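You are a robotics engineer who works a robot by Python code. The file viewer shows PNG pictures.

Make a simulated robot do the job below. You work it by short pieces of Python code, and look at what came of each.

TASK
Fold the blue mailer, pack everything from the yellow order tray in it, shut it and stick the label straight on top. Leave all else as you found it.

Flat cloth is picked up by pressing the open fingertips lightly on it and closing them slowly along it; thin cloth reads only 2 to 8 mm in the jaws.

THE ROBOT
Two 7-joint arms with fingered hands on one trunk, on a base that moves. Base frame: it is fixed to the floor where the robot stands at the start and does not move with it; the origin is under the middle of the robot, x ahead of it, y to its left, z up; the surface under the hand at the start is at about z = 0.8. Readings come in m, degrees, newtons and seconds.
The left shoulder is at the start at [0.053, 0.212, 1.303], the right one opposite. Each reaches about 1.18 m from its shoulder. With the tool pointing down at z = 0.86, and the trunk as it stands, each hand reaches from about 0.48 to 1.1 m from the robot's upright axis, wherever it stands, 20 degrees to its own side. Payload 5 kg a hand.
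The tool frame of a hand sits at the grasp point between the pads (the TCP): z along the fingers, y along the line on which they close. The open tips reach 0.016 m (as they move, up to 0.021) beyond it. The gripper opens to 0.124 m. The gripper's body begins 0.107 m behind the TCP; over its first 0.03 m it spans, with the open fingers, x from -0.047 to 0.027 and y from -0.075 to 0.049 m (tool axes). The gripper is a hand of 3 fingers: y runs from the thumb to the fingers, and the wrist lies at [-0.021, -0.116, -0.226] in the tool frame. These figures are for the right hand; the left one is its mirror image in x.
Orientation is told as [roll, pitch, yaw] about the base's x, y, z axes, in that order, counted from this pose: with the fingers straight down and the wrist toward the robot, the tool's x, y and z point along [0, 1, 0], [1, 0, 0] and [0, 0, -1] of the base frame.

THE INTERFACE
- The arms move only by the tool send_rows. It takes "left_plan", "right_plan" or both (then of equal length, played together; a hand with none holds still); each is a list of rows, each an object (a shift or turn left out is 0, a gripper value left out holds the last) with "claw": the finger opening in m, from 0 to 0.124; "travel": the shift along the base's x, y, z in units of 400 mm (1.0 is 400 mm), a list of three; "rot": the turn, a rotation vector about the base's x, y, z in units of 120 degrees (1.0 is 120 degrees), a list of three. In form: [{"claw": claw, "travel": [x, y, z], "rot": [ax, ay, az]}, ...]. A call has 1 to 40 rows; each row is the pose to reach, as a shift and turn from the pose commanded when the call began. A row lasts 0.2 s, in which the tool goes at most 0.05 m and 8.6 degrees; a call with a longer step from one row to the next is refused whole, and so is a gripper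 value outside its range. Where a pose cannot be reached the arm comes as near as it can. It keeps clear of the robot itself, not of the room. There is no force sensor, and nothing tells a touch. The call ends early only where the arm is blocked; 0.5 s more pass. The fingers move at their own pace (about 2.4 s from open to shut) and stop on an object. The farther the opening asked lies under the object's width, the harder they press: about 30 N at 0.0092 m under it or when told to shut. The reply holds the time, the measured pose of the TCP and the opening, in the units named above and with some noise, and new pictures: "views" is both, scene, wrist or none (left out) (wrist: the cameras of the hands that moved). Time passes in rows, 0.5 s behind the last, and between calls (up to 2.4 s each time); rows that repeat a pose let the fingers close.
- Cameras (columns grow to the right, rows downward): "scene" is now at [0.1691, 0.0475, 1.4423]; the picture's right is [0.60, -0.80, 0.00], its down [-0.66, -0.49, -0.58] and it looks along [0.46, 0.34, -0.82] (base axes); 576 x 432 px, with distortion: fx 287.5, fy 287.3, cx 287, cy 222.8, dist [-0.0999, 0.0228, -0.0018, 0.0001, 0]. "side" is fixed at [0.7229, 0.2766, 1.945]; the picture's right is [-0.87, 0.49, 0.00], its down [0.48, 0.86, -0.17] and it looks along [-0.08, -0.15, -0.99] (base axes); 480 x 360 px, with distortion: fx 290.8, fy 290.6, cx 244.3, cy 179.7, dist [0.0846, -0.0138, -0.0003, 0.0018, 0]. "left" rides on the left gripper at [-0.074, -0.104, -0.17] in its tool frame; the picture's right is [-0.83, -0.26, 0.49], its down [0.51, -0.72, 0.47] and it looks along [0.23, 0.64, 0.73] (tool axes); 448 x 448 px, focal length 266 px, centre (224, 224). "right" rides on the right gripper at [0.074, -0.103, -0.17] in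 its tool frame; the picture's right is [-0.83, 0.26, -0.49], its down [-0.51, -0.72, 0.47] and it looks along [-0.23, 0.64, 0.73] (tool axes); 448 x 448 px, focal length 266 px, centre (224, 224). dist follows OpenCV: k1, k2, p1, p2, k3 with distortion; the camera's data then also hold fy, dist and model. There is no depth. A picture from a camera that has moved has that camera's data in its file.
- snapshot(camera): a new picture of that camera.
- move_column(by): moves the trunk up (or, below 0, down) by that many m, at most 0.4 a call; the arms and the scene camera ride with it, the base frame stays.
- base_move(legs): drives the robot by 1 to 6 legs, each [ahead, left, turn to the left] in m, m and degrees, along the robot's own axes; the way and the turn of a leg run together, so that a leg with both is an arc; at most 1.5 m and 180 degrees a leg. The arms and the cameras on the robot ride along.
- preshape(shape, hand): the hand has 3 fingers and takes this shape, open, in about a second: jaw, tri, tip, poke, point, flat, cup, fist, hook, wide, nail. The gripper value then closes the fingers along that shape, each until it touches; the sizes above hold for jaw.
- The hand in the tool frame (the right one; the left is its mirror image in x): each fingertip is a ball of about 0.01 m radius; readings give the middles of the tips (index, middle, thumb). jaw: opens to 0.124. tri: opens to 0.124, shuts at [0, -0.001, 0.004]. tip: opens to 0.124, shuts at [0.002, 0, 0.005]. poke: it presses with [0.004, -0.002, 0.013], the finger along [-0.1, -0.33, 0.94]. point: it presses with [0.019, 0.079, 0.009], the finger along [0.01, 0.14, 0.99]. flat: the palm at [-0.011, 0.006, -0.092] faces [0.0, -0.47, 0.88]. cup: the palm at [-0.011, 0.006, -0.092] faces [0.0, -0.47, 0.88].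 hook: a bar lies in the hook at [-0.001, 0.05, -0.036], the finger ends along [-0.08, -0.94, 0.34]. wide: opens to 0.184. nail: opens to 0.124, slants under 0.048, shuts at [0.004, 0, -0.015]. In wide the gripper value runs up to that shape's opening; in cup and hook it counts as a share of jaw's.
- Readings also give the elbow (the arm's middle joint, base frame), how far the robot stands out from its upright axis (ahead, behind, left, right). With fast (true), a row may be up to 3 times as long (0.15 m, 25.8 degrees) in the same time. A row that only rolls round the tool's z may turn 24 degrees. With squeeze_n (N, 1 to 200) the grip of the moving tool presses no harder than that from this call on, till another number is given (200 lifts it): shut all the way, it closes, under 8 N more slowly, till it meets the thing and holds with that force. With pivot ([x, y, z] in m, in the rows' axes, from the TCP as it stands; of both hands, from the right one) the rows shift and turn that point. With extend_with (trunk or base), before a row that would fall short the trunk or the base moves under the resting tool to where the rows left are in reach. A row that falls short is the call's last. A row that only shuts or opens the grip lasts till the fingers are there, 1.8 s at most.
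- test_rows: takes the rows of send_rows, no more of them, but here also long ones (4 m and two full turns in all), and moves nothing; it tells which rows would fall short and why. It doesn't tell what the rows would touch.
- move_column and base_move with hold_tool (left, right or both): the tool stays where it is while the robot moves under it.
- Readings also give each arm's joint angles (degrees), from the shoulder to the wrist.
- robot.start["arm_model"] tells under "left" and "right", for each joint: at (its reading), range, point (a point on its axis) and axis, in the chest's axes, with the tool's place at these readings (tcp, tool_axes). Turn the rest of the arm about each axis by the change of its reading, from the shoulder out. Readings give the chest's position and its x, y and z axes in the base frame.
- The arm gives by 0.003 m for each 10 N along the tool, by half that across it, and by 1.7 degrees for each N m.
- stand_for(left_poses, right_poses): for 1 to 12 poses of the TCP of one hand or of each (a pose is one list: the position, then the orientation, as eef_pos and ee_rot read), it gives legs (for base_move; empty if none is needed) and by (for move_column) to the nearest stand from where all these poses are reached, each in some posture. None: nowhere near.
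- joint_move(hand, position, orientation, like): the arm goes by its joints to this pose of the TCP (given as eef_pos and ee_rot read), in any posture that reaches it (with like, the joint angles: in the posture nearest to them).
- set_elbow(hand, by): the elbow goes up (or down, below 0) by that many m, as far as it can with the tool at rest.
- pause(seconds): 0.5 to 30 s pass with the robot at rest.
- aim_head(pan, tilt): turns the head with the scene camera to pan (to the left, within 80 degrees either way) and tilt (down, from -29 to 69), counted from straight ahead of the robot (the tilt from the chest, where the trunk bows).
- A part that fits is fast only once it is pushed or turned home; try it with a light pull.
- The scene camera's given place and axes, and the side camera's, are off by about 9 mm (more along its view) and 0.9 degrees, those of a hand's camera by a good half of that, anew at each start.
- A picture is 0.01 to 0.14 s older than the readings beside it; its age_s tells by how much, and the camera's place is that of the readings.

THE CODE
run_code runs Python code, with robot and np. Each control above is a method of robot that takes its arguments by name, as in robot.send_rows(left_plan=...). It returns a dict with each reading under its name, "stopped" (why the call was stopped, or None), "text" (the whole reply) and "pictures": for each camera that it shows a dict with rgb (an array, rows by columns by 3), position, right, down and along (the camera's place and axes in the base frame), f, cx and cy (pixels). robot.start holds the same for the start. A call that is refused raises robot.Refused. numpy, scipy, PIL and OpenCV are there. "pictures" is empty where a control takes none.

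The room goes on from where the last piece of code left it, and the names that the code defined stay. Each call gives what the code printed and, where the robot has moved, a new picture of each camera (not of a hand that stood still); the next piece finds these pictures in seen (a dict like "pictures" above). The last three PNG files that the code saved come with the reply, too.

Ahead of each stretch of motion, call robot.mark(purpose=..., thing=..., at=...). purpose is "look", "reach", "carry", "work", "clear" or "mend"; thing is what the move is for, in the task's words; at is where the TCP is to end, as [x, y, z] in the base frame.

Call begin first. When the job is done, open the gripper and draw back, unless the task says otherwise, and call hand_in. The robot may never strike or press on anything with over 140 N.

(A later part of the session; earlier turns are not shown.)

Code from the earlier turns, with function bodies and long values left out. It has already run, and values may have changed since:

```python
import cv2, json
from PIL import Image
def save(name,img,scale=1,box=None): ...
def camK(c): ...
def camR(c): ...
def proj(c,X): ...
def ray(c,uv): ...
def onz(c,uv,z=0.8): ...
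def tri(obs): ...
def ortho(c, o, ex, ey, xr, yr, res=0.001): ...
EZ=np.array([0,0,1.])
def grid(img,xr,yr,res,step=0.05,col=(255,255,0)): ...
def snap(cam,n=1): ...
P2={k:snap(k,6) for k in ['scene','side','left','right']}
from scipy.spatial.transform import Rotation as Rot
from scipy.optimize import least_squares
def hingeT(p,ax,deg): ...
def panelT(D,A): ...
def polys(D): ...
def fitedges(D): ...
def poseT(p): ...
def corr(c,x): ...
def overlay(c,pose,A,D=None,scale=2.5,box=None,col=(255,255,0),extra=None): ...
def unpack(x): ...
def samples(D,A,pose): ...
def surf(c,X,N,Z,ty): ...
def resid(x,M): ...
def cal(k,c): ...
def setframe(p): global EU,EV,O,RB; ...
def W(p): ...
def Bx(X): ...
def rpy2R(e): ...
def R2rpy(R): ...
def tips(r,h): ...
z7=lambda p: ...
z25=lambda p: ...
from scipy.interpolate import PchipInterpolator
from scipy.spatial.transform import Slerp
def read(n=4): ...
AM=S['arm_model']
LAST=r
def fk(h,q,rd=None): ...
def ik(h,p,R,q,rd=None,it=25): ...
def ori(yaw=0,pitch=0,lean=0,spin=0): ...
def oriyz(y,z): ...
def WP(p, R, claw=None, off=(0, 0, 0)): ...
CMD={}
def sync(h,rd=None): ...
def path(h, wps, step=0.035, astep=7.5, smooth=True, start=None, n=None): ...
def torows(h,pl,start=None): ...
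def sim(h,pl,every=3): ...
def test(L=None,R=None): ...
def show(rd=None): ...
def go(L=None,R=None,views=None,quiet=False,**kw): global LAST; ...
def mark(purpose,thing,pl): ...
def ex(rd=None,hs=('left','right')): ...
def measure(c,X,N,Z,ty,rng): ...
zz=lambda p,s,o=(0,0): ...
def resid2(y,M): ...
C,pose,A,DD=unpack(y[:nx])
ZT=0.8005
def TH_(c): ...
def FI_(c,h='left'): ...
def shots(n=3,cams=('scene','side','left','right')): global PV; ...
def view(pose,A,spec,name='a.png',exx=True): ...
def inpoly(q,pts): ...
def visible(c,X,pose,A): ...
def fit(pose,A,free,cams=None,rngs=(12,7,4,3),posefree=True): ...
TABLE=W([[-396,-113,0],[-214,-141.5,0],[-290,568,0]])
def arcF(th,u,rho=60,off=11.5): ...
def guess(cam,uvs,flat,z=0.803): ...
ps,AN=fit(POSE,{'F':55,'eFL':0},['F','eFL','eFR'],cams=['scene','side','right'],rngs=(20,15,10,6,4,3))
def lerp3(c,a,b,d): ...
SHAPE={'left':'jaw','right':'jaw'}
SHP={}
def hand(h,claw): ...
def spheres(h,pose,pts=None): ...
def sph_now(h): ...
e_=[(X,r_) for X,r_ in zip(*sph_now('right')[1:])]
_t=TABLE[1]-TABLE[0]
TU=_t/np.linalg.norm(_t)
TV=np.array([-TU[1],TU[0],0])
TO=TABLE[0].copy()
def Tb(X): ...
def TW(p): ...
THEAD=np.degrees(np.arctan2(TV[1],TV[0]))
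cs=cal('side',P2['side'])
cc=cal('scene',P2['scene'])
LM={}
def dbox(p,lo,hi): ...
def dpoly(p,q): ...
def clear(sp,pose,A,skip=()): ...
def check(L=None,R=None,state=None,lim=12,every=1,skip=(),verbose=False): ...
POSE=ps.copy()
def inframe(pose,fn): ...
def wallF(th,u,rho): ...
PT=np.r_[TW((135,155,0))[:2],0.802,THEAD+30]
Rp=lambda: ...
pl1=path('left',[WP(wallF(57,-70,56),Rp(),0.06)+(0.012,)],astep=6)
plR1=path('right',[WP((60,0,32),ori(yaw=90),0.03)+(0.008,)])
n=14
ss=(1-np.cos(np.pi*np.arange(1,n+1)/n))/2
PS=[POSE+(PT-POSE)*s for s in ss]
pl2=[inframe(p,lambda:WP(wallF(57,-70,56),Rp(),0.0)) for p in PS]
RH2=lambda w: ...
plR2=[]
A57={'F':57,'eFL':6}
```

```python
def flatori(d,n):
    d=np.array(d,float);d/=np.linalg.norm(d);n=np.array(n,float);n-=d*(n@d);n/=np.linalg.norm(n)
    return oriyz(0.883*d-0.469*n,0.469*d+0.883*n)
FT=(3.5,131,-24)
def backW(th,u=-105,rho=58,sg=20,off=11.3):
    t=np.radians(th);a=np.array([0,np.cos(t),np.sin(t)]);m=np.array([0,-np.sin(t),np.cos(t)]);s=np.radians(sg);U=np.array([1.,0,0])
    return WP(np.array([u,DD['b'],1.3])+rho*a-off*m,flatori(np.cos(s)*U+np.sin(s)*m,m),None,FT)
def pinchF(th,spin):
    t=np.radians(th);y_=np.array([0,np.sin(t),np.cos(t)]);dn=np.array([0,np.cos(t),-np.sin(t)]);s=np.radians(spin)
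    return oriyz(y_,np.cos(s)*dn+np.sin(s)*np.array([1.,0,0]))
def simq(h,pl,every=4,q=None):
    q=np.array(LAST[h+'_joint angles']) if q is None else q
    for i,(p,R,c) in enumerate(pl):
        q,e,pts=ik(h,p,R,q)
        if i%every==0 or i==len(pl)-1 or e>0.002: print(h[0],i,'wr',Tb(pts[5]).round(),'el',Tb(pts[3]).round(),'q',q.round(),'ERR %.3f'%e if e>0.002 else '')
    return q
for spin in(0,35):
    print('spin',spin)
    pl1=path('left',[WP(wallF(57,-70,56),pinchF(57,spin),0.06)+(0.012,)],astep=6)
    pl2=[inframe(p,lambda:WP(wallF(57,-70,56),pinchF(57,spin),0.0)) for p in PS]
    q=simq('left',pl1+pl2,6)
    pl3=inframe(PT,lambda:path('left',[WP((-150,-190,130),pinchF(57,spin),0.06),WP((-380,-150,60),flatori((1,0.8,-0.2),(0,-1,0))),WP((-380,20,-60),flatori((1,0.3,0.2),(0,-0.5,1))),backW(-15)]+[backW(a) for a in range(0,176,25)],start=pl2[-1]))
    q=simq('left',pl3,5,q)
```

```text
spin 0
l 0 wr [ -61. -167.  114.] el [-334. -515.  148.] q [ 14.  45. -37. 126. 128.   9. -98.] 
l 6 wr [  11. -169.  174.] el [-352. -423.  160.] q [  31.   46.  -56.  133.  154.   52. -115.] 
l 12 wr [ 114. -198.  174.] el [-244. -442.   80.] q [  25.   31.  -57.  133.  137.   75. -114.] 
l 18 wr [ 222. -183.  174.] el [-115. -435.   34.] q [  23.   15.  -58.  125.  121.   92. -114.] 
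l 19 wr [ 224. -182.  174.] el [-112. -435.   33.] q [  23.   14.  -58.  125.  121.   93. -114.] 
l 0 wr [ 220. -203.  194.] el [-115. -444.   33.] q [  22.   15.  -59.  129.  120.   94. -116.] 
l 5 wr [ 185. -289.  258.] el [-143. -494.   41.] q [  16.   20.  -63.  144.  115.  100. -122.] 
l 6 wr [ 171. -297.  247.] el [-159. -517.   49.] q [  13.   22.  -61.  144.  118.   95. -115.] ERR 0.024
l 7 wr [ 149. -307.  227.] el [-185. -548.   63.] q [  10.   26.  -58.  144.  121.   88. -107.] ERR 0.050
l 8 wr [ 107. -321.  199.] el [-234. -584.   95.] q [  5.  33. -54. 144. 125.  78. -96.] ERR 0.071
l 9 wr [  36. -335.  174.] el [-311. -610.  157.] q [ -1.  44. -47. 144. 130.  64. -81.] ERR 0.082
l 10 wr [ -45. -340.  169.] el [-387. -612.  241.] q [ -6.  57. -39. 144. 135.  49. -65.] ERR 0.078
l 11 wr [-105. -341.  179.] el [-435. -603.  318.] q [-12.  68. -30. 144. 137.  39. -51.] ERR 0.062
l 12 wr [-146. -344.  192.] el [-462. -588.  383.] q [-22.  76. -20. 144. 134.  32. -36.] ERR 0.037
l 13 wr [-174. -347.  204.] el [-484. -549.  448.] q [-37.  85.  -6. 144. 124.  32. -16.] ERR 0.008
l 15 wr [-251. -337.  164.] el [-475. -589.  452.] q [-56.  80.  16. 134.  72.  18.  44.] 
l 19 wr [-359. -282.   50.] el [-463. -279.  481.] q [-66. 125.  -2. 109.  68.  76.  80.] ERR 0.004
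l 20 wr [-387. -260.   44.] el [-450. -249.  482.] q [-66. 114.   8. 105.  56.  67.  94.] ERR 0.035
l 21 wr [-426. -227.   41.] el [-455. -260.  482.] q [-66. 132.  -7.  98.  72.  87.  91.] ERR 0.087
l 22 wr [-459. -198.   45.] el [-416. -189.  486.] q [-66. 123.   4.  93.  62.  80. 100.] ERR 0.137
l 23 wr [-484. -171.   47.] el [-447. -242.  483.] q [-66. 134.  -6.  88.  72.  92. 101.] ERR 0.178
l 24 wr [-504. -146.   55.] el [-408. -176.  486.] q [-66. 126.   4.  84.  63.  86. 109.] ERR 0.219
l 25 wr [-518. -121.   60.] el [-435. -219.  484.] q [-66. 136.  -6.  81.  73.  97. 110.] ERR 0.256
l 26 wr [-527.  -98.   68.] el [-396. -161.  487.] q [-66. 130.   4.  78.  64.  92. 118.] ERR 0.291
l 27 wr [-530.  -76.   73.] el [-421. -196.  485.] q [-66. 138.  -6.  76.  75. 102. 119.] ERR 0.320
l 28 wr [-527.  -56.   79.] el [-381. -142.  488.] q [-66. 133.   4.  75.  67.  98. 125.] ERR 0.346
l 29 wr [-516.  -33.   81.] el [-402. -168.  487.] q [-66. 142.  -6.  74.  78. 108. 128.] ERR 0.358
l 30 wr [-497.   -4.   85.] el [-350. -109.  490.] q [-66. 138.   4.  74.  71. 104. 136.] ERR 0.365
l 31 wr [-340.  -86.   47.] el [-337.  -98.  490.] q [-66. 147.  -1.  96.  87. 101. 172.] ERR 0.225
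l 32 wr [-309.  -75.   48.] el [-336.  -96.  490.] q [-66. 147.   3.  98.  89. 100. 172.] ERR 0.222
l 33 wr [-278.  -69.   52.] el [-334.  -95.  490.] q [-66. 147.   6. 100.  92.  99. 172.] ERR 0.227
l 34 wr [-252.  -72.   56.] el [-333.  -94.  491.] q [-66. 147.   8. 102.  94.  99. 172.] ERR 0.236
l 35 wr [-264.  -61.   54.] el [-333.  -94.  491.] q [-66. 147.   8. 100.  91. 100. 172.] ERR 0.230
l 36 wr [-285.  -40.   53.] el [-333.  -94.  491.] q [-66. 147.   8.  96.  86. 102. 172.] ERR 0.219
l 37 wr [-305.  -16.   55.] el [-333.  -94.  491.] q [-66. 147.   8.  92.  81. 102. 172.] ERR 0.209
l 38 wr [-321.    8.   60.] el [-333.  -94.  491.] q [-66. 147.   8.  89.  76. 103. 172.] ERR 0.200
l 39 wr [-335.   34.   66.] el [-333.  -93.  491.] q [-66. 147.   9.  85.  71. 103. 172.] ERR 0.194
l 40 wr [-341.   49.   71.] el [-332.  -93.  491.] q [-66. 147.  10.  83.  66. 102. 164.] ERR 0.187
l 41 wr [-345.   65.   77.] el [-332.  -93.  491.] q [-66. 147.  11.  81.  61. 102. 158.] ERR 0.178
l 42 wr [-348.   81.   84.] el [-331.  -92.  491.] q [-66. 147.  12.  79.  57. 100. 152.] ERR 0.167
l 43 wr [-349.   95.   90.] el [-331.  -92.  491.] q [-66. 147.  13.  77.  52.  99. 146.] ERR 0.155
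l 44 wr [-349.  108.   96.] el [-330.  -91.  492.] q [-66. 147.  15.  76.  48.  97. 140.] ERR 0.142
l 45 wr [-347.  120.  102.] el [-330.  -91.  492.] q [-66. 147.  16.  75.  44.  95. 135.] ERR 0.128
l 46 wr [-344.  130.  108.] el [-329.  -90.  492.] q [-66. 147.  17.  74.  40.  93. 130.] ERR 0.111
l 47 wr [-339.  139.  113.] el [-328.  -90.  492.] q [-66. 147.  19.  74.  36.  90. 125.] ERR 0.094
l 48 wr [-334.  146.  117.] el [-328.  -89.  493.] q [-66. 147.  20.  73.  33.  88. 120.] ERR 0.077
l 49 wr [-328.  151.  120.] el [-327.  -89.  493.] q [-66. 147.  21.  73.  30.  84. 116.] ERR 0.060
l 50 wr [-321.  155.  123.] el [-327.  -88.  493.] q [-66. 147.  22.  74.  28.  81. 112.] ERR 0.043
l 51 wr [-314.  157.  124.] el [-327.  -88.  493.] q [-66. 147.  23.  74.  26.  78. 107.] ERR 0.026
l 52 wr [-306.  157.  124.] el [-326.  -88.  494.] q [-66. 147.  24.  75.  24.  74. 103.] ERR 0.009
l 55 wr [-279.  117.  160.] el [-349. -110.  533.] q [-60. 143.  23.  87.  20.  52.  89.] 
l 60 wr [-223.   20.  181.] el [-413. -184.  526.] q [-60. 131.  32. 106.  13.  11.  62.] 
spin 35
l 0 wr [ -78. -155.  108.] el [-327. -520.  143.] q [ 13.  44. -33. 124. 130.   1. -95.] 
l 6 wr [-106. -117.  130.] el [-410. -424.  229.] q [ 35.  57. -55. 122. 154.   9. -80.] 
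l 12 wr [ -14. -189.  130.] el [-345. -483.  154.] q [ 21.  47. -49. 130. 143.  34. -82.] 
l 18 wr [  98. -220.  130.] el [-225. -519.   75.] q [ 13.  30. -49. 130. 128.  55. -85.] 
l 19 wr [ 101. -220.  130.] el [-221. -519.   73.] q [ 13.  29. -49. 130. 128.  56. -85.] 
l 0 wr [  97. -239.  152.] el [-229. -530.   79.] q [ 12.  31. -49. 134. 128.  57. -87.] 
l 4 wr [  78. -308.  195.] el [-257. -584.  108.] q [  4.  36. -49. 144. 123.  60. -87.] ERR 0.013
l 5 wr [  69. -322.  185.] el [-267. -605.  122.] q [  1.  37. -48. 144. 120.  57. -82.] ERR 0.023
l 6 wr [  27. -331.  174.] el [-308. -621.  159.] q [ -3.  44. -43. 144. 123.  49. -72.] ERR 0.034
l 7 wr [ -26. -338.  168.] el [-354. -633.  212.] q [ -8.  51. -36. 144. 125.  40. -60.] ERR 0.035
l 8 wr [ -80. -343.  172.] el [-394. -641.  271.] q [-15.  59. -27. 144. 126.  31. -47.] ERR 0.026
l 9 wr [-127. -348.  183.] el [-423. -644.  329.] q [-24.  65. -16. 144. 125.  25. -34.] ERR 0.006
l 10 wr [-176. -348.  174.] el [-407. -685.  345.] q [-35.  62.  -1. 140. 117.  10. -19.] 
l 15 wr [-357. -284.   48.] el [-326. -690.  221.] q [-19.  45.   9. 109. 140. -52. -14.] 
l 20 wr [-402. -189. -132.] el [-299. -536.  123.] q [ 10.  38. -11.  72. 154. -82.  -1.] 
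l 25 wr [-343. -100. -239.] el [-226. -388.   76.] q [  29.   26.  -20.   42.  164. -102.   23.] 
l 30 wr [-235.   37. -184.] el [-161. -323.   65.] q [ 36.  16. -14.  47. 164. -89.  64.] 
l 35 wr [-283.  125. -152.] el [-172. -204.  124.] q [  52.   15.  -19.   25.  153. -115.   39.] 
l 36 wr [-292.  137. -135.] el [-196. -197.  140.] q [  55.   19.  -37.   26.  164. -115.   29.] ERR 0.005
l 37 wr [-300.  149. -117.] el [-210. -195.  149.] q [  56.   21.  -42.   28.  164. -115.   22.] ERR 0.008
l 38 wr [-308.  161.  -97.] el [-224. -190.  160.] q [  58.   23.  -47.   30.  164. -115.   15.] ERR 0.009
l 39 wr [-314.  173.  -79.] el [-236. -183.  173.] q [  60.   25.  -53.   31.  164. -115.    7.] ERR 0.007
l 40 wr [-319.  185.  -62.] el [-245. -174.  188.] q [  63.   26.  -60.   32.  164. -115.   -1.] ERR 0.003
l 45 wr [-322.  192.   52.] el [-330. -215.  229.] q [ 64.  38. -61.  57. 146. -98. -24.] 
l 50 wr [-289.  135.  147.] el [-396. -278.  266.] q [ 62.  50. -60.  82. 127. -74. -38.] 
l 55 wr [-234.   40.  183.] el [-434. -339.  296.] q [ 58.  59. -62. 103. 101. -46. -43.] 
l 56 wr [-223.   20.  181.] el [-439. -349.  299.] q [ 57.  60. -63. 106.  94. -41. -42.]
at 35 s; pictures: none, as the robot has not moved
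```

```python
def testlong(h,wps):
    t=robot.test_rows(**{h+'_plan':torows(h,[(w[0],w[1],CMD[h][2]) for w in wps])});print(t['text'].split('\n')[0]);return t
for rot,spin in((30,40),(45,50)):
    PT=np.r_[TW((135,160,0))[:2],0.802,THEAD+rot]
    print('rot',rot)
    w1=[WP(wallF(57,-70,56),pinchF(57,spin),0.06)]+[inframe(POSE+(PT-POSE)*s,lambda:WP(wallF(57,-70,56),pinchF(57,spin),0.0)) for s in(.33,.66,1)]
    w2=inframe(PT,lambda:[WP((-130,-140,110),pinchF(57,spin),0.06),WP((-330,-60,90),flatori((1,0.7,-0.1),(0,-1,-0.7))),WP((-380,120,40),flatori((1,0.2,0),(0,-1,0))),backW(-15,-150,sg=0)]+[backW(a,sg=np.interp(a,[0,60,175],[0,8,15])) for a in range(0,176,25)])
    testlong('left',w1+w2)
    q=simq('left',path('left',w1+w2),6)
```

```text
rot 30
every row is in reach
l 0 wr [ -85. -149.  106.] el [-331. -516.  145.] q [ 14.  44. -33. 123. 131.  -0. -94.] 
l 6 wr [-104. -125.  118.] el [-395. -446.  208.] q [ 29.  54. -50. 121. 150.   8. -76.] 
l 12 wr [  34. -207.  119.] el [-277. -522.  105.] q [ 13.  37. -45. 129. 135.  39. -81.] 
l 18 wr [  54. -256.  176.] el [-257. -562.  102.] q [  7.  35. -43. 139. 131.  51. -85.] 
l 24 wr [-257. -222.  193.] el [-462. -573.  369.] q [-14.  74.  -6. 130. 149.  -2. -51.] 
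l 30 wr [-495.    1.   58.] el [-409. -398.  231.] q [ 38.  54. -33.  70. 149. -75. -27.] 
l 36 wr [-469.   66.  -48.] el [-333. -287.  182.] q [ 50.  39. -41.  43. 158. -95.   4.] 
l 42 wr [-383.   42.  -91.] el [-298. -330.  134.] q [ 41.  35. -32.  53. 164. -85.  45.] 
l 48 wr [-290.   67.  -72.] el [-256. -339.  103.] q [ 37.  29. -26.  63. 159. -76.  57.] 
l 54 wr [-316.  123.  -42.] el [-253. -284.  121.] q [ 45.  27. -25.  55. 145. -96.  21.] 
l 60 wr [-319.  142.   48.] el [-286. -290.  141.] q [ 46.  32. -26.  67. 126. -96. -11.] 
l 66 wr [-285.   94.  132.] el [-325. -347.  151.] q [ 40.  39. -24.  88. 105. -81. -35.] 
l 71 wr [-233.   16.  156.] el [-344. -413.  154.] q [ 30.  43. -23. 104.  83. -61. -49.] 
rot 45
every row is in reach
l 0 wr [ -89. -147.  103.] el [-323. -521.  139.] q [ 13.  43. -32. 122. 131.  -3. -94.] 
l 6 wr [-131.  -99.   93.] el [-379. -454.  188.] q [ 26.  51. -43. 115. 150.  -8. -71.] 
l 12 wr [  -8. -196.   93.] el [-258. -562.  102.] q [  7.  34. -34. 126. 139.  18. -80.] 
l 18 wr [ 149. -236.  115.] el [  -6. -648.   64.] q [ -7.   5. -32. 127. 111.  32. -83.] 
l 24 wr [   3. -313.  177.] el [-225. -691.  141.] q [-13.  32. -25. 144. 142.  33. -87.] 
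l 25 wr [ -60. -319.  178.] el [-299. -692.  196.] q [-17.  43. -18. 144. 149.  27. -82.] ERR 0.004
l 30 wr [-326. -229.  135.] el [-444. -602.  342.] q [-17.  69.  -2. 119. 164. -21. -52.] 
l 36 wr [-445. -108.  -11.] el [-398. -487.  213.] q [ 20.  55. -26.  80. 164. -68. -19.] 
l 42 wr [-376.  -96.  -81.] el [-321. -481.  132.] q [ 19.  41. -19.  75. 164. -72.  21.] 
l 48 wr [-272.  -92.  -82.] el [-243. -503.   82.] q [ 14.  30. -12.  84. 164. -58.  61.] 
l 54 wr [-274.  -15.  -64.] el [-231. -435.   74.] q [ 23.  27. -12.  78. 150. -72.  34.] 
l 60 wr [-301.   24.    1.] el [-261. -408.   92.] q [ 27.  30. -13.  80. 133. -82.   6.] 
l 66 wr [-281.   11.   96.] el [-300. -431.  116.] q [ 25.  36. -13.  95. 110. -74. -16.] 
l 72 wr [-212.  -49.  154.] el [-326. -477.  136.] q [ 19.  41. -16. 113.  79. -58. -27.] 
l 74 wr [-183.  -74.  156.] el [-325. -494.  137.] q [ 17.  42. -17. 117.  65. -53. -29.]
at 35 s; pictures: scene, side
```

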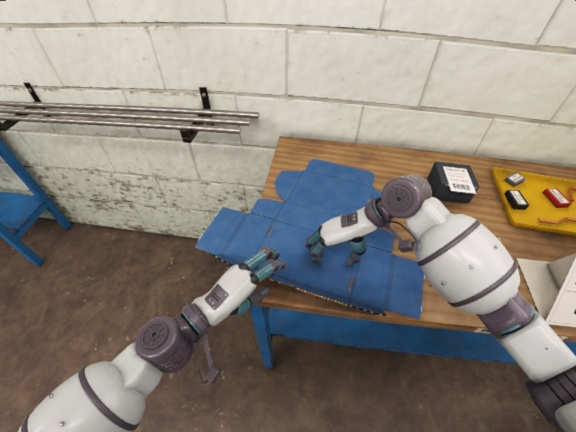

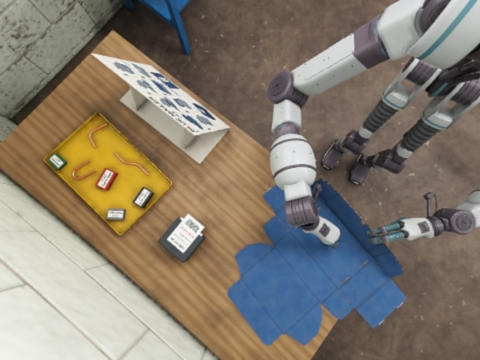

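```python
PT=np.r_[TW((133,160,0))[:2],0.802,THEAD+33];spin=35
pl1=path('left',[WP(wallF(57,-70,56),pinchF(57,spin),0.06)+(0.012,)],astep=6)
plR1=path('right',[WP((60,0,32),ori(yaw=90),0.03)+(0.008,)])
PS=[POSE+(PT-POSE)*s for s in ss]
pl2=[inframe(p,lambda:WP(wallF(57,-70,56),pinchF(57,spin),0.0)) for p in PS]
plR2=[]
for p,s in zip(PS,ss):
    a=inframe(p,lambda:WP((60,0,32),ori(yaw=90),0.03));b=inframe(p,lambda:RH2(32))
    plR2.append((a[0]+(b[0]-a[0])*s,Slerp([0,1],Rot.from_matrix([a[1],b[1]]))(s).as_matrix(),0.03))
check(pl1,plR1,(POSE,A57),lim=5);check(pl2,plR2,lambda i:(PS[i],A57),skip=('tip',),lim=5)
plR1=[(p,R,0.03) for p,R,c in plR1]
def grip(h,c,**kw):
    return go(**{h[0].upper():[(CMD[h][0],CMD[h][1],c)]},**kw)
mark('reach','front wall of the blue mailer',pl1)
r=go(L=pl1,R=plR1,quiet=True)
r=grip('left',0.0,squeeze_n=30)
if r['left_gripper_width']<0.012:
    mark('carry','blue mailer',pl2)
    r=go(L=pl2,R=plR2)
    shots()
    ps,AN=fit(PT,A57,['F','eFL','eFR'],cams=['scene','side','right'],rngs=(25,18,10,6,4,3))
    view(ps,AN,[('scene',2.5,(140,130,450,380)),('side',3,(240,170,480,360))])
```

```text
t 40.5 stopped None chest [ 146. -563.  508.]
l tcp [ -67.4 -115.5   48.8] err [2.6 1.3 0.5] 0.4deg grip 0.0 tips [[-59.0, -110.5, 51.8], [-77.1, -103.6, 42.6], [-65.1, -123.7, 40.7]] el [-456. -666.  235.] q [ 37.  57. -58. 122. 149.  10. -74.]
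r tcp [61.3  0.2 33. ] err [1.3 0.2 1. ] 0.3deg grip 0.03 tips [[36.5, -7.6, 28.4], [36.1, 15.9, 28.4], [87.3, -0.1, 29.9]] el [ 518. -229.  133.] q [ 40.  34. -26. 112.  61. -79. -32.]
t 43.9 stopped None chest [ 146. -564.  510.]
l tcp [  -3.3 -122.2   49.9] err [0.6 0.6 1.6] 0.4deg grip 0.0 tips [[-0.1, -114.7, 53.0], [-22.0, -118.9, 43.0], [1.9, -127.0, 41.6]] el [-282. -676.   82.] q [ 22.  32. -59. 129. 126.  66. -78.]
r tcp [ 9.1 22.1 33.8] err [1.6 0.1 1.8] 0.2deg grip 0.03 tips [[-11.3, 5.7, 29.8], [-20.5, 25.9, 37.4], [31.8, 33.8, 27.9]] el [ 505. -216.  133.] q [ 42.  33. -30. 108.  70. -70. -65.]
[184, 252, 108] rms 0.45 centre [-1.3 10.6  1.5] heading 38.8 {'F': 59.6, 'eFL': 4.1, 'eFR': 3.1}
at 44 s; pictures: scene, right, left, side, a.png
```

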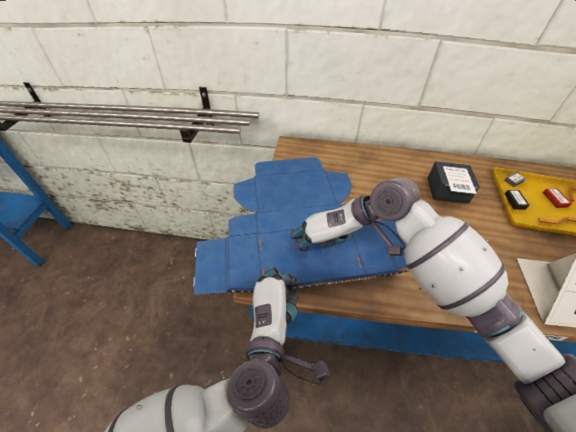

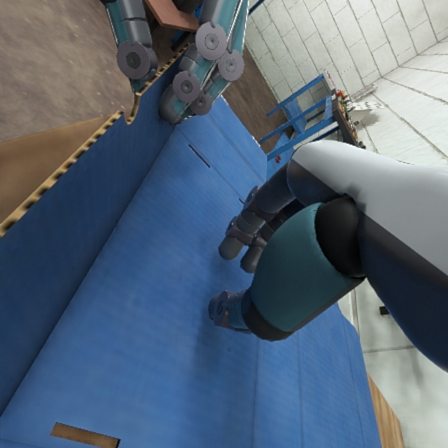

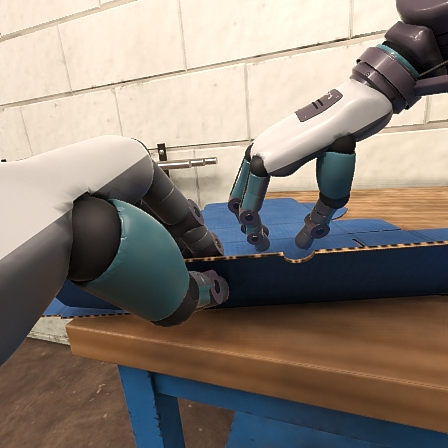

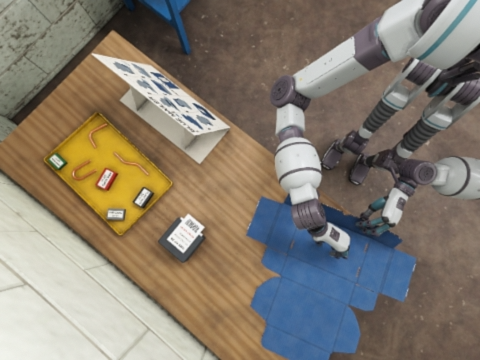

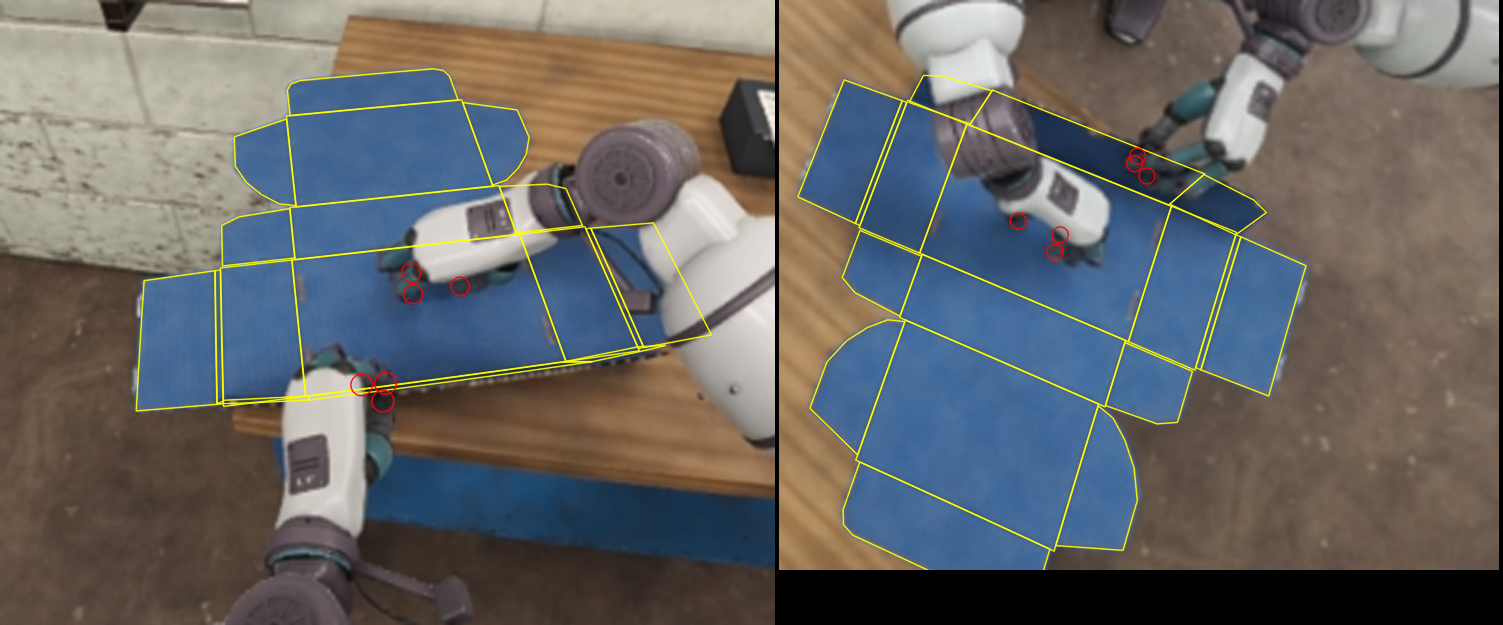

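```python
print(Tb(ps[:3]),Tb(CMD['left'][0]))
Rz=lambda a:Rot.from_euler('z',a,degrees=True).as_matrix()
pl2=path('left',[(TW(Tb(CMD['left'][0])+[-14,7,-1]),Rz(17)@CMD['left'][1],None)],astep=3)
t=test(L=pl2);check(pl2,None,(PT,A57),skip=('tip',),lim=3)
if 'every row' in t['text']:
    mark('carry','blue mailer',pl2)
    r=go(L=pl2)
    shots()
    ps,AN=fit(np.r_[PT[:3],52],A57,['F','eFL','eFR'],cams=['scene','side','right'],rngs=(25,18,10,6,4,3));print(Tb(ps[:3]))
    view(ps,AN,[('scene',2.5,(140,130,450,380)),('side',3,(240,170,480,360))])
```

```text
[167.6 154.    1.5] [137.9  23.9  48.3]
every row is in reach
left fingertips at the last pose, as now bent (base frame): [[0.36, 0.476, 0.851], [0.346, 0.494, 0.842], [0.349, 0.469, 0.84]]
2  l:thip-F 3
3  l:thip-F 1
4  l:thip-F -1
5  l:thip-F -2
t 45.7 stopped None chest [ 146. -564.  510.]
l tcp [ -18.7 -119.4   47.7] err [ 0.3 -0.6  0.4] 0.3deg grip 0.0 tips [[-16.5, -108.8, 52.3], [-39.4, -122.3, 41.2], [-13.2, -121.5, 39.2]] el [-204. -669.   47.] q [ 19.  22. -57. 125. 117.  79. -79.]
r tcp [ 8.9 22.1 33.8] err [1.4 0.1 1.8] 0.2deg grip 0.03 tips [[-11.5, 5.8, 29.7], [-20.7, 26.0, 37.4], [31.6, 33.8, 27.9]] el [ 505. -216.  133.] q [ 42.  33. -30. 108.  70. -70. -65.]
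[200, 205, 71] rms 0.44 centre [-52.2   9.8   1.5] heading 54.5 {'F': 59.4, 'eFL': 4.3, 'eFR': 2.8}
[117.5 163.5   1.5]
at 46 s; pictures: scene, left, side, a.png
```

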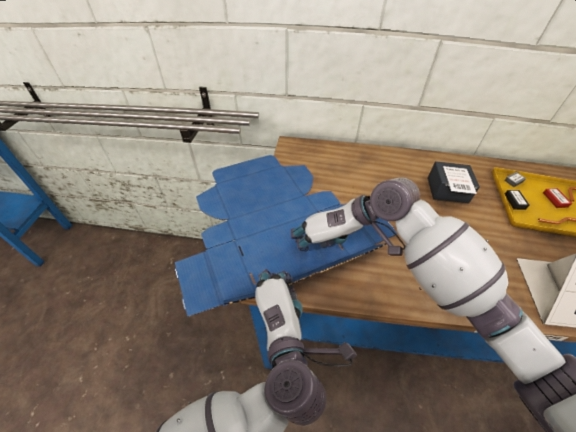

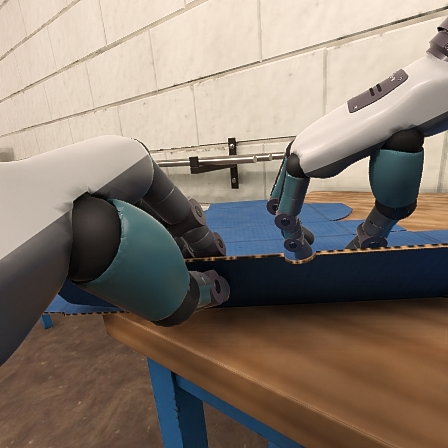

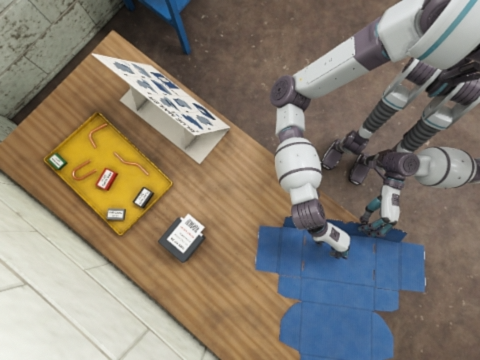

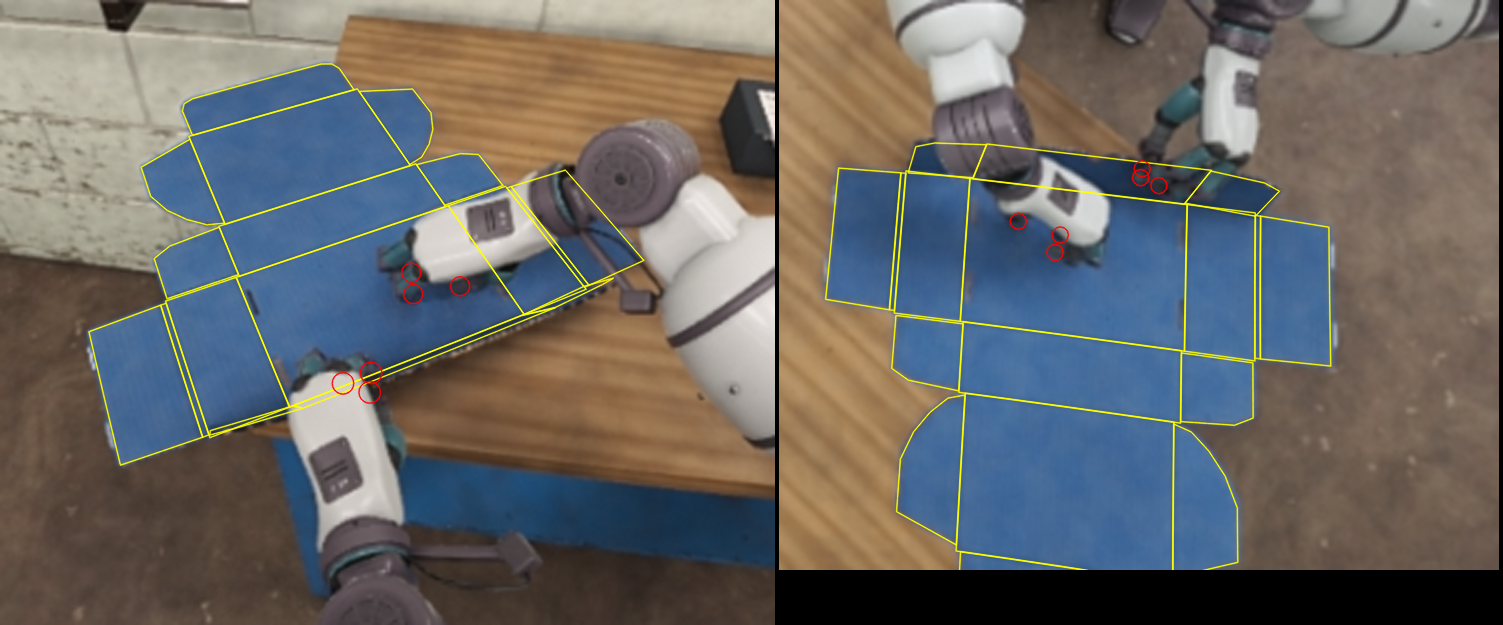

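```python
POSE=ps.copy();setframe(POSE);print(Bx(TABLE),Bx(CMD['right'][0]),Bx(CMD['left'][0]),Bx(tips(LAST,'left')))
A59={'F':59,'eFL':4}
RH2=lambda w,u=25,v=-22:WP((u,v,w),RB@Rot.from_euler('x',20,degrees=True).as_matrix()@RB.T@ori(yaw=70),0.03)
plR=path('right',[RH2(23)+(0.015,),RH2(10)+(0.006,)])
pc=CMD['left'];st=(pc[0],pc[1],0.04)
Rm=flatori((1,0.5,-0.1),(0.3,-1,-0.4))
plL=path('left',[(pc[0]-pc[1][:,2]*0.05+[0,0,0.012],pc[1],0.04,0.02),WP((-250,-70,130),flatori((0.8,1,-0.1),(0.5,-0.5,-1)),0.04,FT),WP((-290,90,110),Rm,0.04,FT)],start=st,step=0.04)
print(len(plL));check(plL,plR,(POSE,A59),verbose=3,lim=8)
w2=[WP((-255,150,30),flatori((1,0.1,0),(0,-0.7,0.7)),None,FT),backW(-22,-245,65,sg=0),backW(-15,-110,sg=0)]+[backW(a,sg=np.interp(a,[0,60,175],[0,8,15])) for a in range(0,176,25)]
testlong('left',plL[::3]+[plL[-1]]+w2)
```

```text
[[-187.   -74.8    0. ]
 [ -31.6 -173.8    0. ]
 [ 182.6  506.9    0. ]] [ 51.4 -32.9  32. ] [ -65.8 -115.4   47.3] [[ -57.1 -110.    52.3]
 [ -83.  -103.7   41.2]
 [ -63.6 -121.4   39.2]]
14
0  l q[ 18  21 -57 128 117  81 -82] el[-163 -475   46] r q[ 43  32 -31 108  68 -69 -64] el[ 606 -170  127]
3  l q[ 15  30 -57 138 123  78 -83] el[-226 -508   74] r q[ 42  31 -32 107  66 -68 -64] el[ 597 -172  121]
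4  r:thtip-base -8
5  l IKERR 0.012 q[  9.  52. -54. 144. 130.  62. -70.] r:thtip-base -8
6  l IKERR 0.019 q[  7.  64. -53. 144. 128.  52. -58.] r q[ 42  31 -32 106  66 -68 -64] el[ 597 -174  120] r:thtip-base -8
7  l IKERR 0.012 q[  6.  75. -51. 144. 127.  43. -48.] r:thtip-base -8
8  r:thtip-base -8
9  l q[  7  86 -45 139 115  25 -18] el[-489 -516  442] r q[ 42  31 -32 106  66 -68 -64] el[ 597 -174  120] r:thtip-base -8
10  r:thtip-base -8
11  r:thtip-base -8
12  l q[ 19  86 -45 117  16  26 101] el[-490 -504  442] r q[ 42  31 -32 106  66 -68 -64] el[ 597 -174  120] r:thtip-base -8
13  l q[ 26  82 -47 108   2  37 121] el[-486 -492  409] r q[ 42  31 -32 106  66 -68 -64] el[ 597 -174  120] r:thtip-base -8
left hand would fall short: row 3, 4, 5 (row 3: joint 4 at its end (1 is at the shoulder); short by 0.071 m and 12.0 degrees; another posture of the arm reaches the last pose; with extend_with the robot looks for a place from which the rows are in reach)
at 46 s; pictures: scene, side
```

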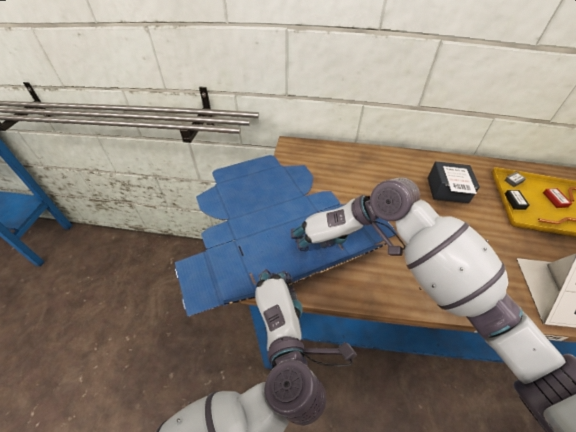

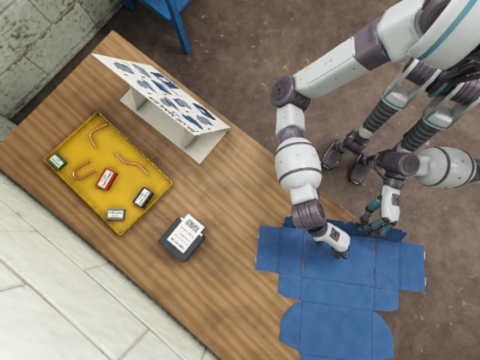

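```python
def jpath(h,qs,claw,step=0.042,astep=8,start=None,end=None):
    qs=np.array(qs,float);tk=np.r_[0,np.cumsum(np.linalg.norm(np.diff(qs,axis=0),axis=1))];t=np.linspace(0,tk[-1],200)
    Q=PchipInterpolator(tk,qs)(t) if len(qs)>2 else qs[0]+(qs[1]-qs[0])*(t/tk[-1])[:,None]
    F=[fk(h,q)[:2] for q in Q];Pp=np.array([f[0] for f in F]);Rr=Rot.from_matrix(np.array([f[1] for f in F]))
    st=start or CMD[h];s=(t/tk[-1])[:,None]
    dp0=st[0]-Pp[0];dr0=(Rot.from_matrix(st[1])*Rr[0].inv()).as_rotvec()
    dp1=end[0]-Pp[-1] if end else np.zeros(3);dr1=(Rot.from_matrix(end[1])*Rr[-1].inv()).as_rotvec() if end else np.zeros(3)
    Pp=Pp+dp0*(1-s)+dp1*s;Rr=Rot.from_rotvec(dr0*(1-s)+dr1*s)*Rr
    d=np.r_[0,np.cumsum(np.maximum(np.linalg.norm(np.diff(Pp,axis=0),axis=1)/step,np.degrees((Rr[1:]*Rr[:-1].inv()).magnitude())/astep)+1e-9)]
    N=int(np.ceil(d[-1]));u=np.minimum(np.arange(1,N+1)/N*d[-1],d[-1])
    return list(zip(np.array([np.interp(u,d,Pp[:,i]) for i in range(3)]).T,Slerp(d,Rr)(u).as_matrix(),[claw]*N))
def ikw(h,w,q): 
    q,e,_=ik(h,w[0],w[1],q,it=80)
    if e>0.002: print('ik err',e)
    return q
pl0=path('left',[(pc[0]-pc[1][:,2]*0.045+[0,0,0.015],pc[1],0.04,0.02)],start=st)
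q0=ikw('left',pl0[-1],LAST['left_joint angles'])
wE=WP((-265,150,75),flatori((1,0.25,0),(0,-0.7,0.7)),0.04,FT)
qE=ikw('left',wE,[35,45,-30,70,150,-80,10]);print(q0,qE)
qm=(q0+qE)/2+[8,0,0,8,0,0,0]
pl1=jpath('left',[q0,qm,qE],0.04,start=pl0[-1],end=wE)
for p,R,c in (pl0+pl1)[::3]: print(Bx(p).round(),end=' ')
print(len(pl1));check(pl0+pl1,[RH2(18.5)],(POSE,A59),verbose=4,lim=25,skip=('tip',))
w2=[backW(-22,-245,65,sg=0),backW(-15,-110,sg=0)]+[backW(a,sg=np.interp(a,[0,60,175],[0,8,15])) for a in range(0,176,25)]
testlong('left',(pl0+pl1)[::2]+[pl1[-1]]+w2)
```

```text
[ 17.   22.5 -57.9 132.6 115.9  82.5 -84.2] [ 21.6  48.1 -17.2  81.2 164.  -73.5  17.7]
[ -72. -124.   63.] [ -61. -121.  106.] [ -4. -73. 137.] [ 14. -42. 151.] [-14. -20. 151.] [-86.   8. 146.] [-196.   43.  141.] [-313.   67.  138.] 20
0  l q[ 18  22 -57 128 117  80 -81] el[-168 -478   48] r q[ 42  31 -32 107  66 -68 -63] el[ 598 -171  122] l:mddip-F 22 r:ixdip-base 15
1  l:mddip-F 25 r:ixdip-base 15
2  r:ixdip-base 15
3  r:ixdip-base 15
4  l q[ 22  26 -56 130 121  69 -73] el[-206 -449   61] r q[ 42  31 -32 107  66 -68 -63] el[ 598 -171  122] r:ixdip-base 15 HANDS ixtip-palm 18
5  r:ixdip-base 15 HANDS ixtip-palm 6
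6  r:ixdip-base 15 HANDS mdtip-palm 1
7  r:ixdip-base 15 HANDS mdtip-palm -8
8  l q[ 30  34 -51 123 129  38 -46] el[-273 -401  100] r q[ 42  31 -32 107  66 -68 -63] el[ 598 -171  122] r:ixdip-base 15 HANDS thtip-palm -15
9  r:ixdip-base 15 HANDS thtip-palm -13
10  l:wrist-eFL 17 r:ixdip-base 15 HANDS thtip-palm -7
11  l:wrist-eFL 16 r:ixdip-base 15 HANDS thtip-palm -5
12  l q[ 27  36 -36 114 130   0 -19] el[-290 -421  109] r q[ 42  31 -32 107  66 -68 -63] el[ 598 -171  122] r:ixdip-base 15 HANDS thtip-palm 6
13  r:ixdip-base 15 HANDS thtip-palm 25
14  r:ixdip-base 15
15  r:ixdip-base 15
16  l q[ 25  40 -26 101 148 -34  -6] el[-318 -437  129] r q[ 42  31 -32 107  66 -68 -63] el[ 598 -171  122] r:ixdip-base 15
17  r:ixdip-base 15
18  r:ixdip-base 15
19  r:ixdip-base 15
20  l q[ 24  48 -23  88 163 -61   8] el[-366 -453  173] r q[ 42  31 -32 107  66 -68 -63] el[ 598 -171  122] r:ixdip-base 15
21  r:ixdip-base 15
22  l q[ 22  48 -17  81 164 -74  18] el[-368 -468  176] r q[ 42  31 -32 107  66 -68 -63] el[ 598 -171  122] r:ixdip-base 15
every row is in reach
at 46 s; pictures: scene, side
```

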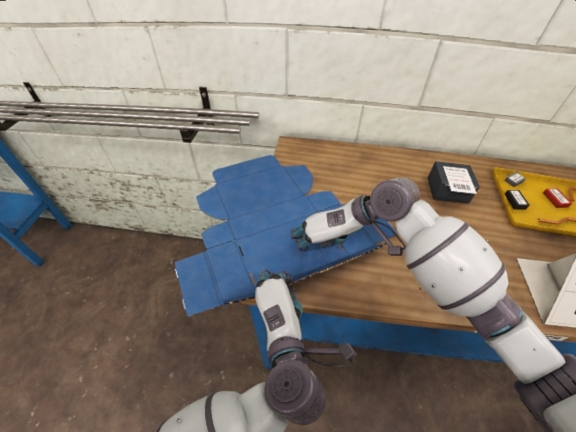

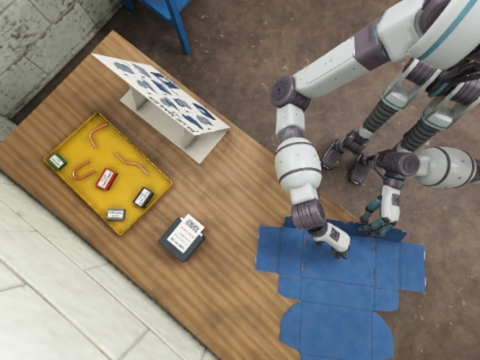

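```python
def via(h,p,qref,wrist_w=3):
    qref=np.array(qref,float);rg=np.array(AM[h]['range']);wt=np.array([1,1,1,1,wrist_w,wrist_w,wrist_w])
    o=least_squares(lambda q:np.r_[(fk(h,q)[0]-W(p))*1000,(q-qref)*wt*0.3],np.clip(qref,rg[:,0]+4,rg[:,1]-4),bounds=(rg[:,0]+3,rg[:,1]-3))
    return o.x
wE=WP((-265,150,75),flatori((1,0.25,0),(0,-0.7,0.7)),0.04,FT)
qE=ikw('left',wE,[30,40,-30,75,150,-75,15])
qa=via('left',(-140,-105,140),q0*0.72+qE*0.28);qb=via('left',(-260,-20,150),q0*0.35+qE*0.65);print(q0,qa,qb,qE)
pl1=jpath('left',[q0,qa,qb,qE],0.04,start=pl0[-1],end=wE)
for p,R,c in (pl0+pl1)[::3]: print(Bx(p).round(),end=' ')
print(len(pl1));check(pl0+pl1,[RH2(18.5)],(POSE,A59),verbose=4,lim=14,skip=('tip',))
testlong('left',(pl0+pl1)[::2]+[pl1[-1]]+w2);t=test(L=pl0+pl1)
```

```text
[ 17.   22.5 -57.9 132.6 115.9  82.5 -84.2] [  6.8  45.3 -36.6 138.4 128.9  39.5 -55.6] [ 11.3  70.3 -19.6 118.5 147.7 -21.4 -17.8] [ 21.6  48.1 -17.2  81.2 164.  -73.5  17.7]
[ -72. -124.   63.] [-108. -124.  103.] [-139. -105.  134.] [-170.  -82.  148.] [-248.  -25.  147.] [-294.    4.  158.] [-334.   45.  161.] [-353.   71.  137.] 19
0  l q[ 18  22 -57 128 117  80 -81] el[-168 -478   48] r q[ 42  31 -32 107  66 -68 -63] el[ 598 -171  122]
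4  l q[ 16  38 -53 137 122  67 -66] el[-285 -507  108] r q[ 42  31 -32 107  66 -68 -63] el[ 598 -171  122]
8  l q[ 17  60 -44 137 125  32 -33] el[-417 -505  243] r q[ 42  31 -32 107  66 -68 -63] el[ 598 -171  122]
12  l q[  5  62 -10 121 124 -23  -2] el[-427 -544  271] r q[ 42  31 -32 107  66 -68 -63] el[ 598 -171  122]
16  l q[ 11  59  -9 105 144 -49   7] el[-419 -522  250] r q[ 42  31 -32 107  66 -68 -63] el[ 598 -171  122]
20  l q[ 19  50 -14  86 159 -69  17] el[-379 -482  188] r q[ 42  31 -32 107  66 -68 -63] el[ 598 -171  122]
21  l q[ 21  47 -15  81 162 -74  19] el[-362 -470  169] r q[ 42  31 -32 107  66 -68 -63] el[ 598 -171  122]
every row is in reach
every row is in reach
left fingertips at the last pose, as now bent (base frame): [[0.234, 0.797, 0.945], [0.233, 0.778, 0.924], [0.217, 0.791, 0.942]]
at 46 s; pictures: scene, side
```

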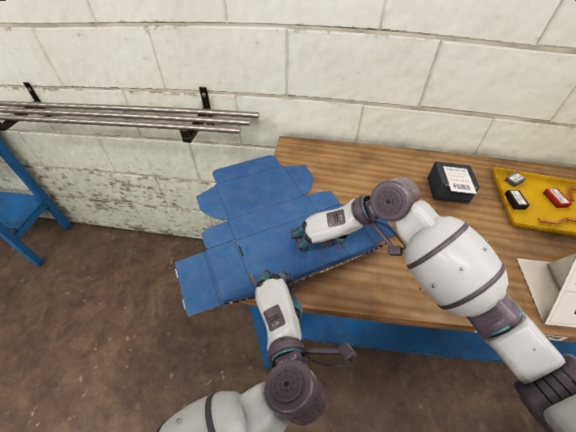

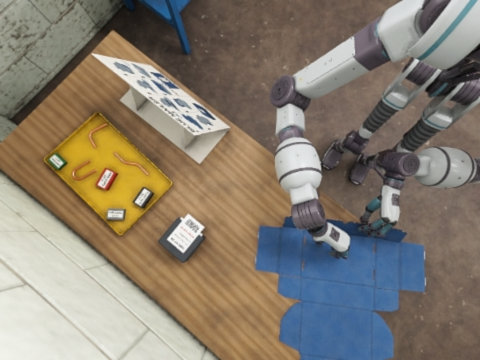

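```python
pre=[pc]*(len(plR)-1)+[st]*3
mark('reach','back wall of the blue mailer',pl1)
r=go(L=pre+pl0+pl1,R=plR)
r=robot.preshape(shape='flat',hand='left');LAST=r;SHAPE['left']='flat';print(r['left_fingertips'],r['left_gripper_width']);show()
SHP['flat']=[]
shots()
ps,AN=fit(POSE,A59,['F','eFL','eFR'],cams=['scene','side','right'],rngs=(10,6,4,3))
view(ps,AN,[('scene',3,(60,130,360,380)),('left',1.4,None)])
```

```text
t 52.7 stopped None chest [-259. -550.  509.]
l tcp [-354.2   70.1  138.5] err [-1.2 -1.2  1.7] 0.2deg grip 0.041 tips [[-329.3, 89.9, 138.0], [-325.3, 72.8, 120.5], [-376.3, 51.6, 151.4]] el [-691. -312.  118.] q [ 19.  36.  -0.  81. 147. -79.  30.]
r tcp [ 26.3 -23.7  22.2] err [ 1.3 -1.7 12.2] 1.0deg grip 0.0307 tips [[0.3, -20.9, 17.8], [7.9, -0.1, 25.7], [50.6, -30.5, 15.8]] el [ 229. -543.  124.] q [ 42.  31. -32. 108.  66. -68. -63.]
[[-0.0166, 0.1132, -0.024], [0.0151, 0.126, -0.0175], [-0.0566, 0.0665, -0.0572]] 0.1189
t 53.6 stopped None chest [-259. -550.  509.]
l tcp [-354.1   70.3  138.4] err [-1.1 -1.   1.6] 0.1deg grip 0.1189 tips [[-283.5, 153.7, 96.8], [-264.1, 135.3, 74.5], [-346.9, 172.7, 119.3]] el [-691. -312.  118.] q [ 19.  36.  -0.  81. 147. -79.  30.]
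r tcp [ 26.1 -23.7  22.1] err [ 1.1 -1.7 12.1] 0.9deg grip 0.0312 tips [[0.2, -20.9, 17.8], [7.8, -0.1, 25.6], [50.8, -30.5, 16.5]] el [ 230. -542.  124.] q [ 42.  31. -32. 108.  66. -68. -63.]
[227, 225, 77] rms 0.37 centre [-1.8  0.5  1.5] heading 55.3 {'F': 56.4, 'eFL': 4.4, 'eFR': 1.3}
at 54 s; pictures: scene, right, left, side, a.png
```

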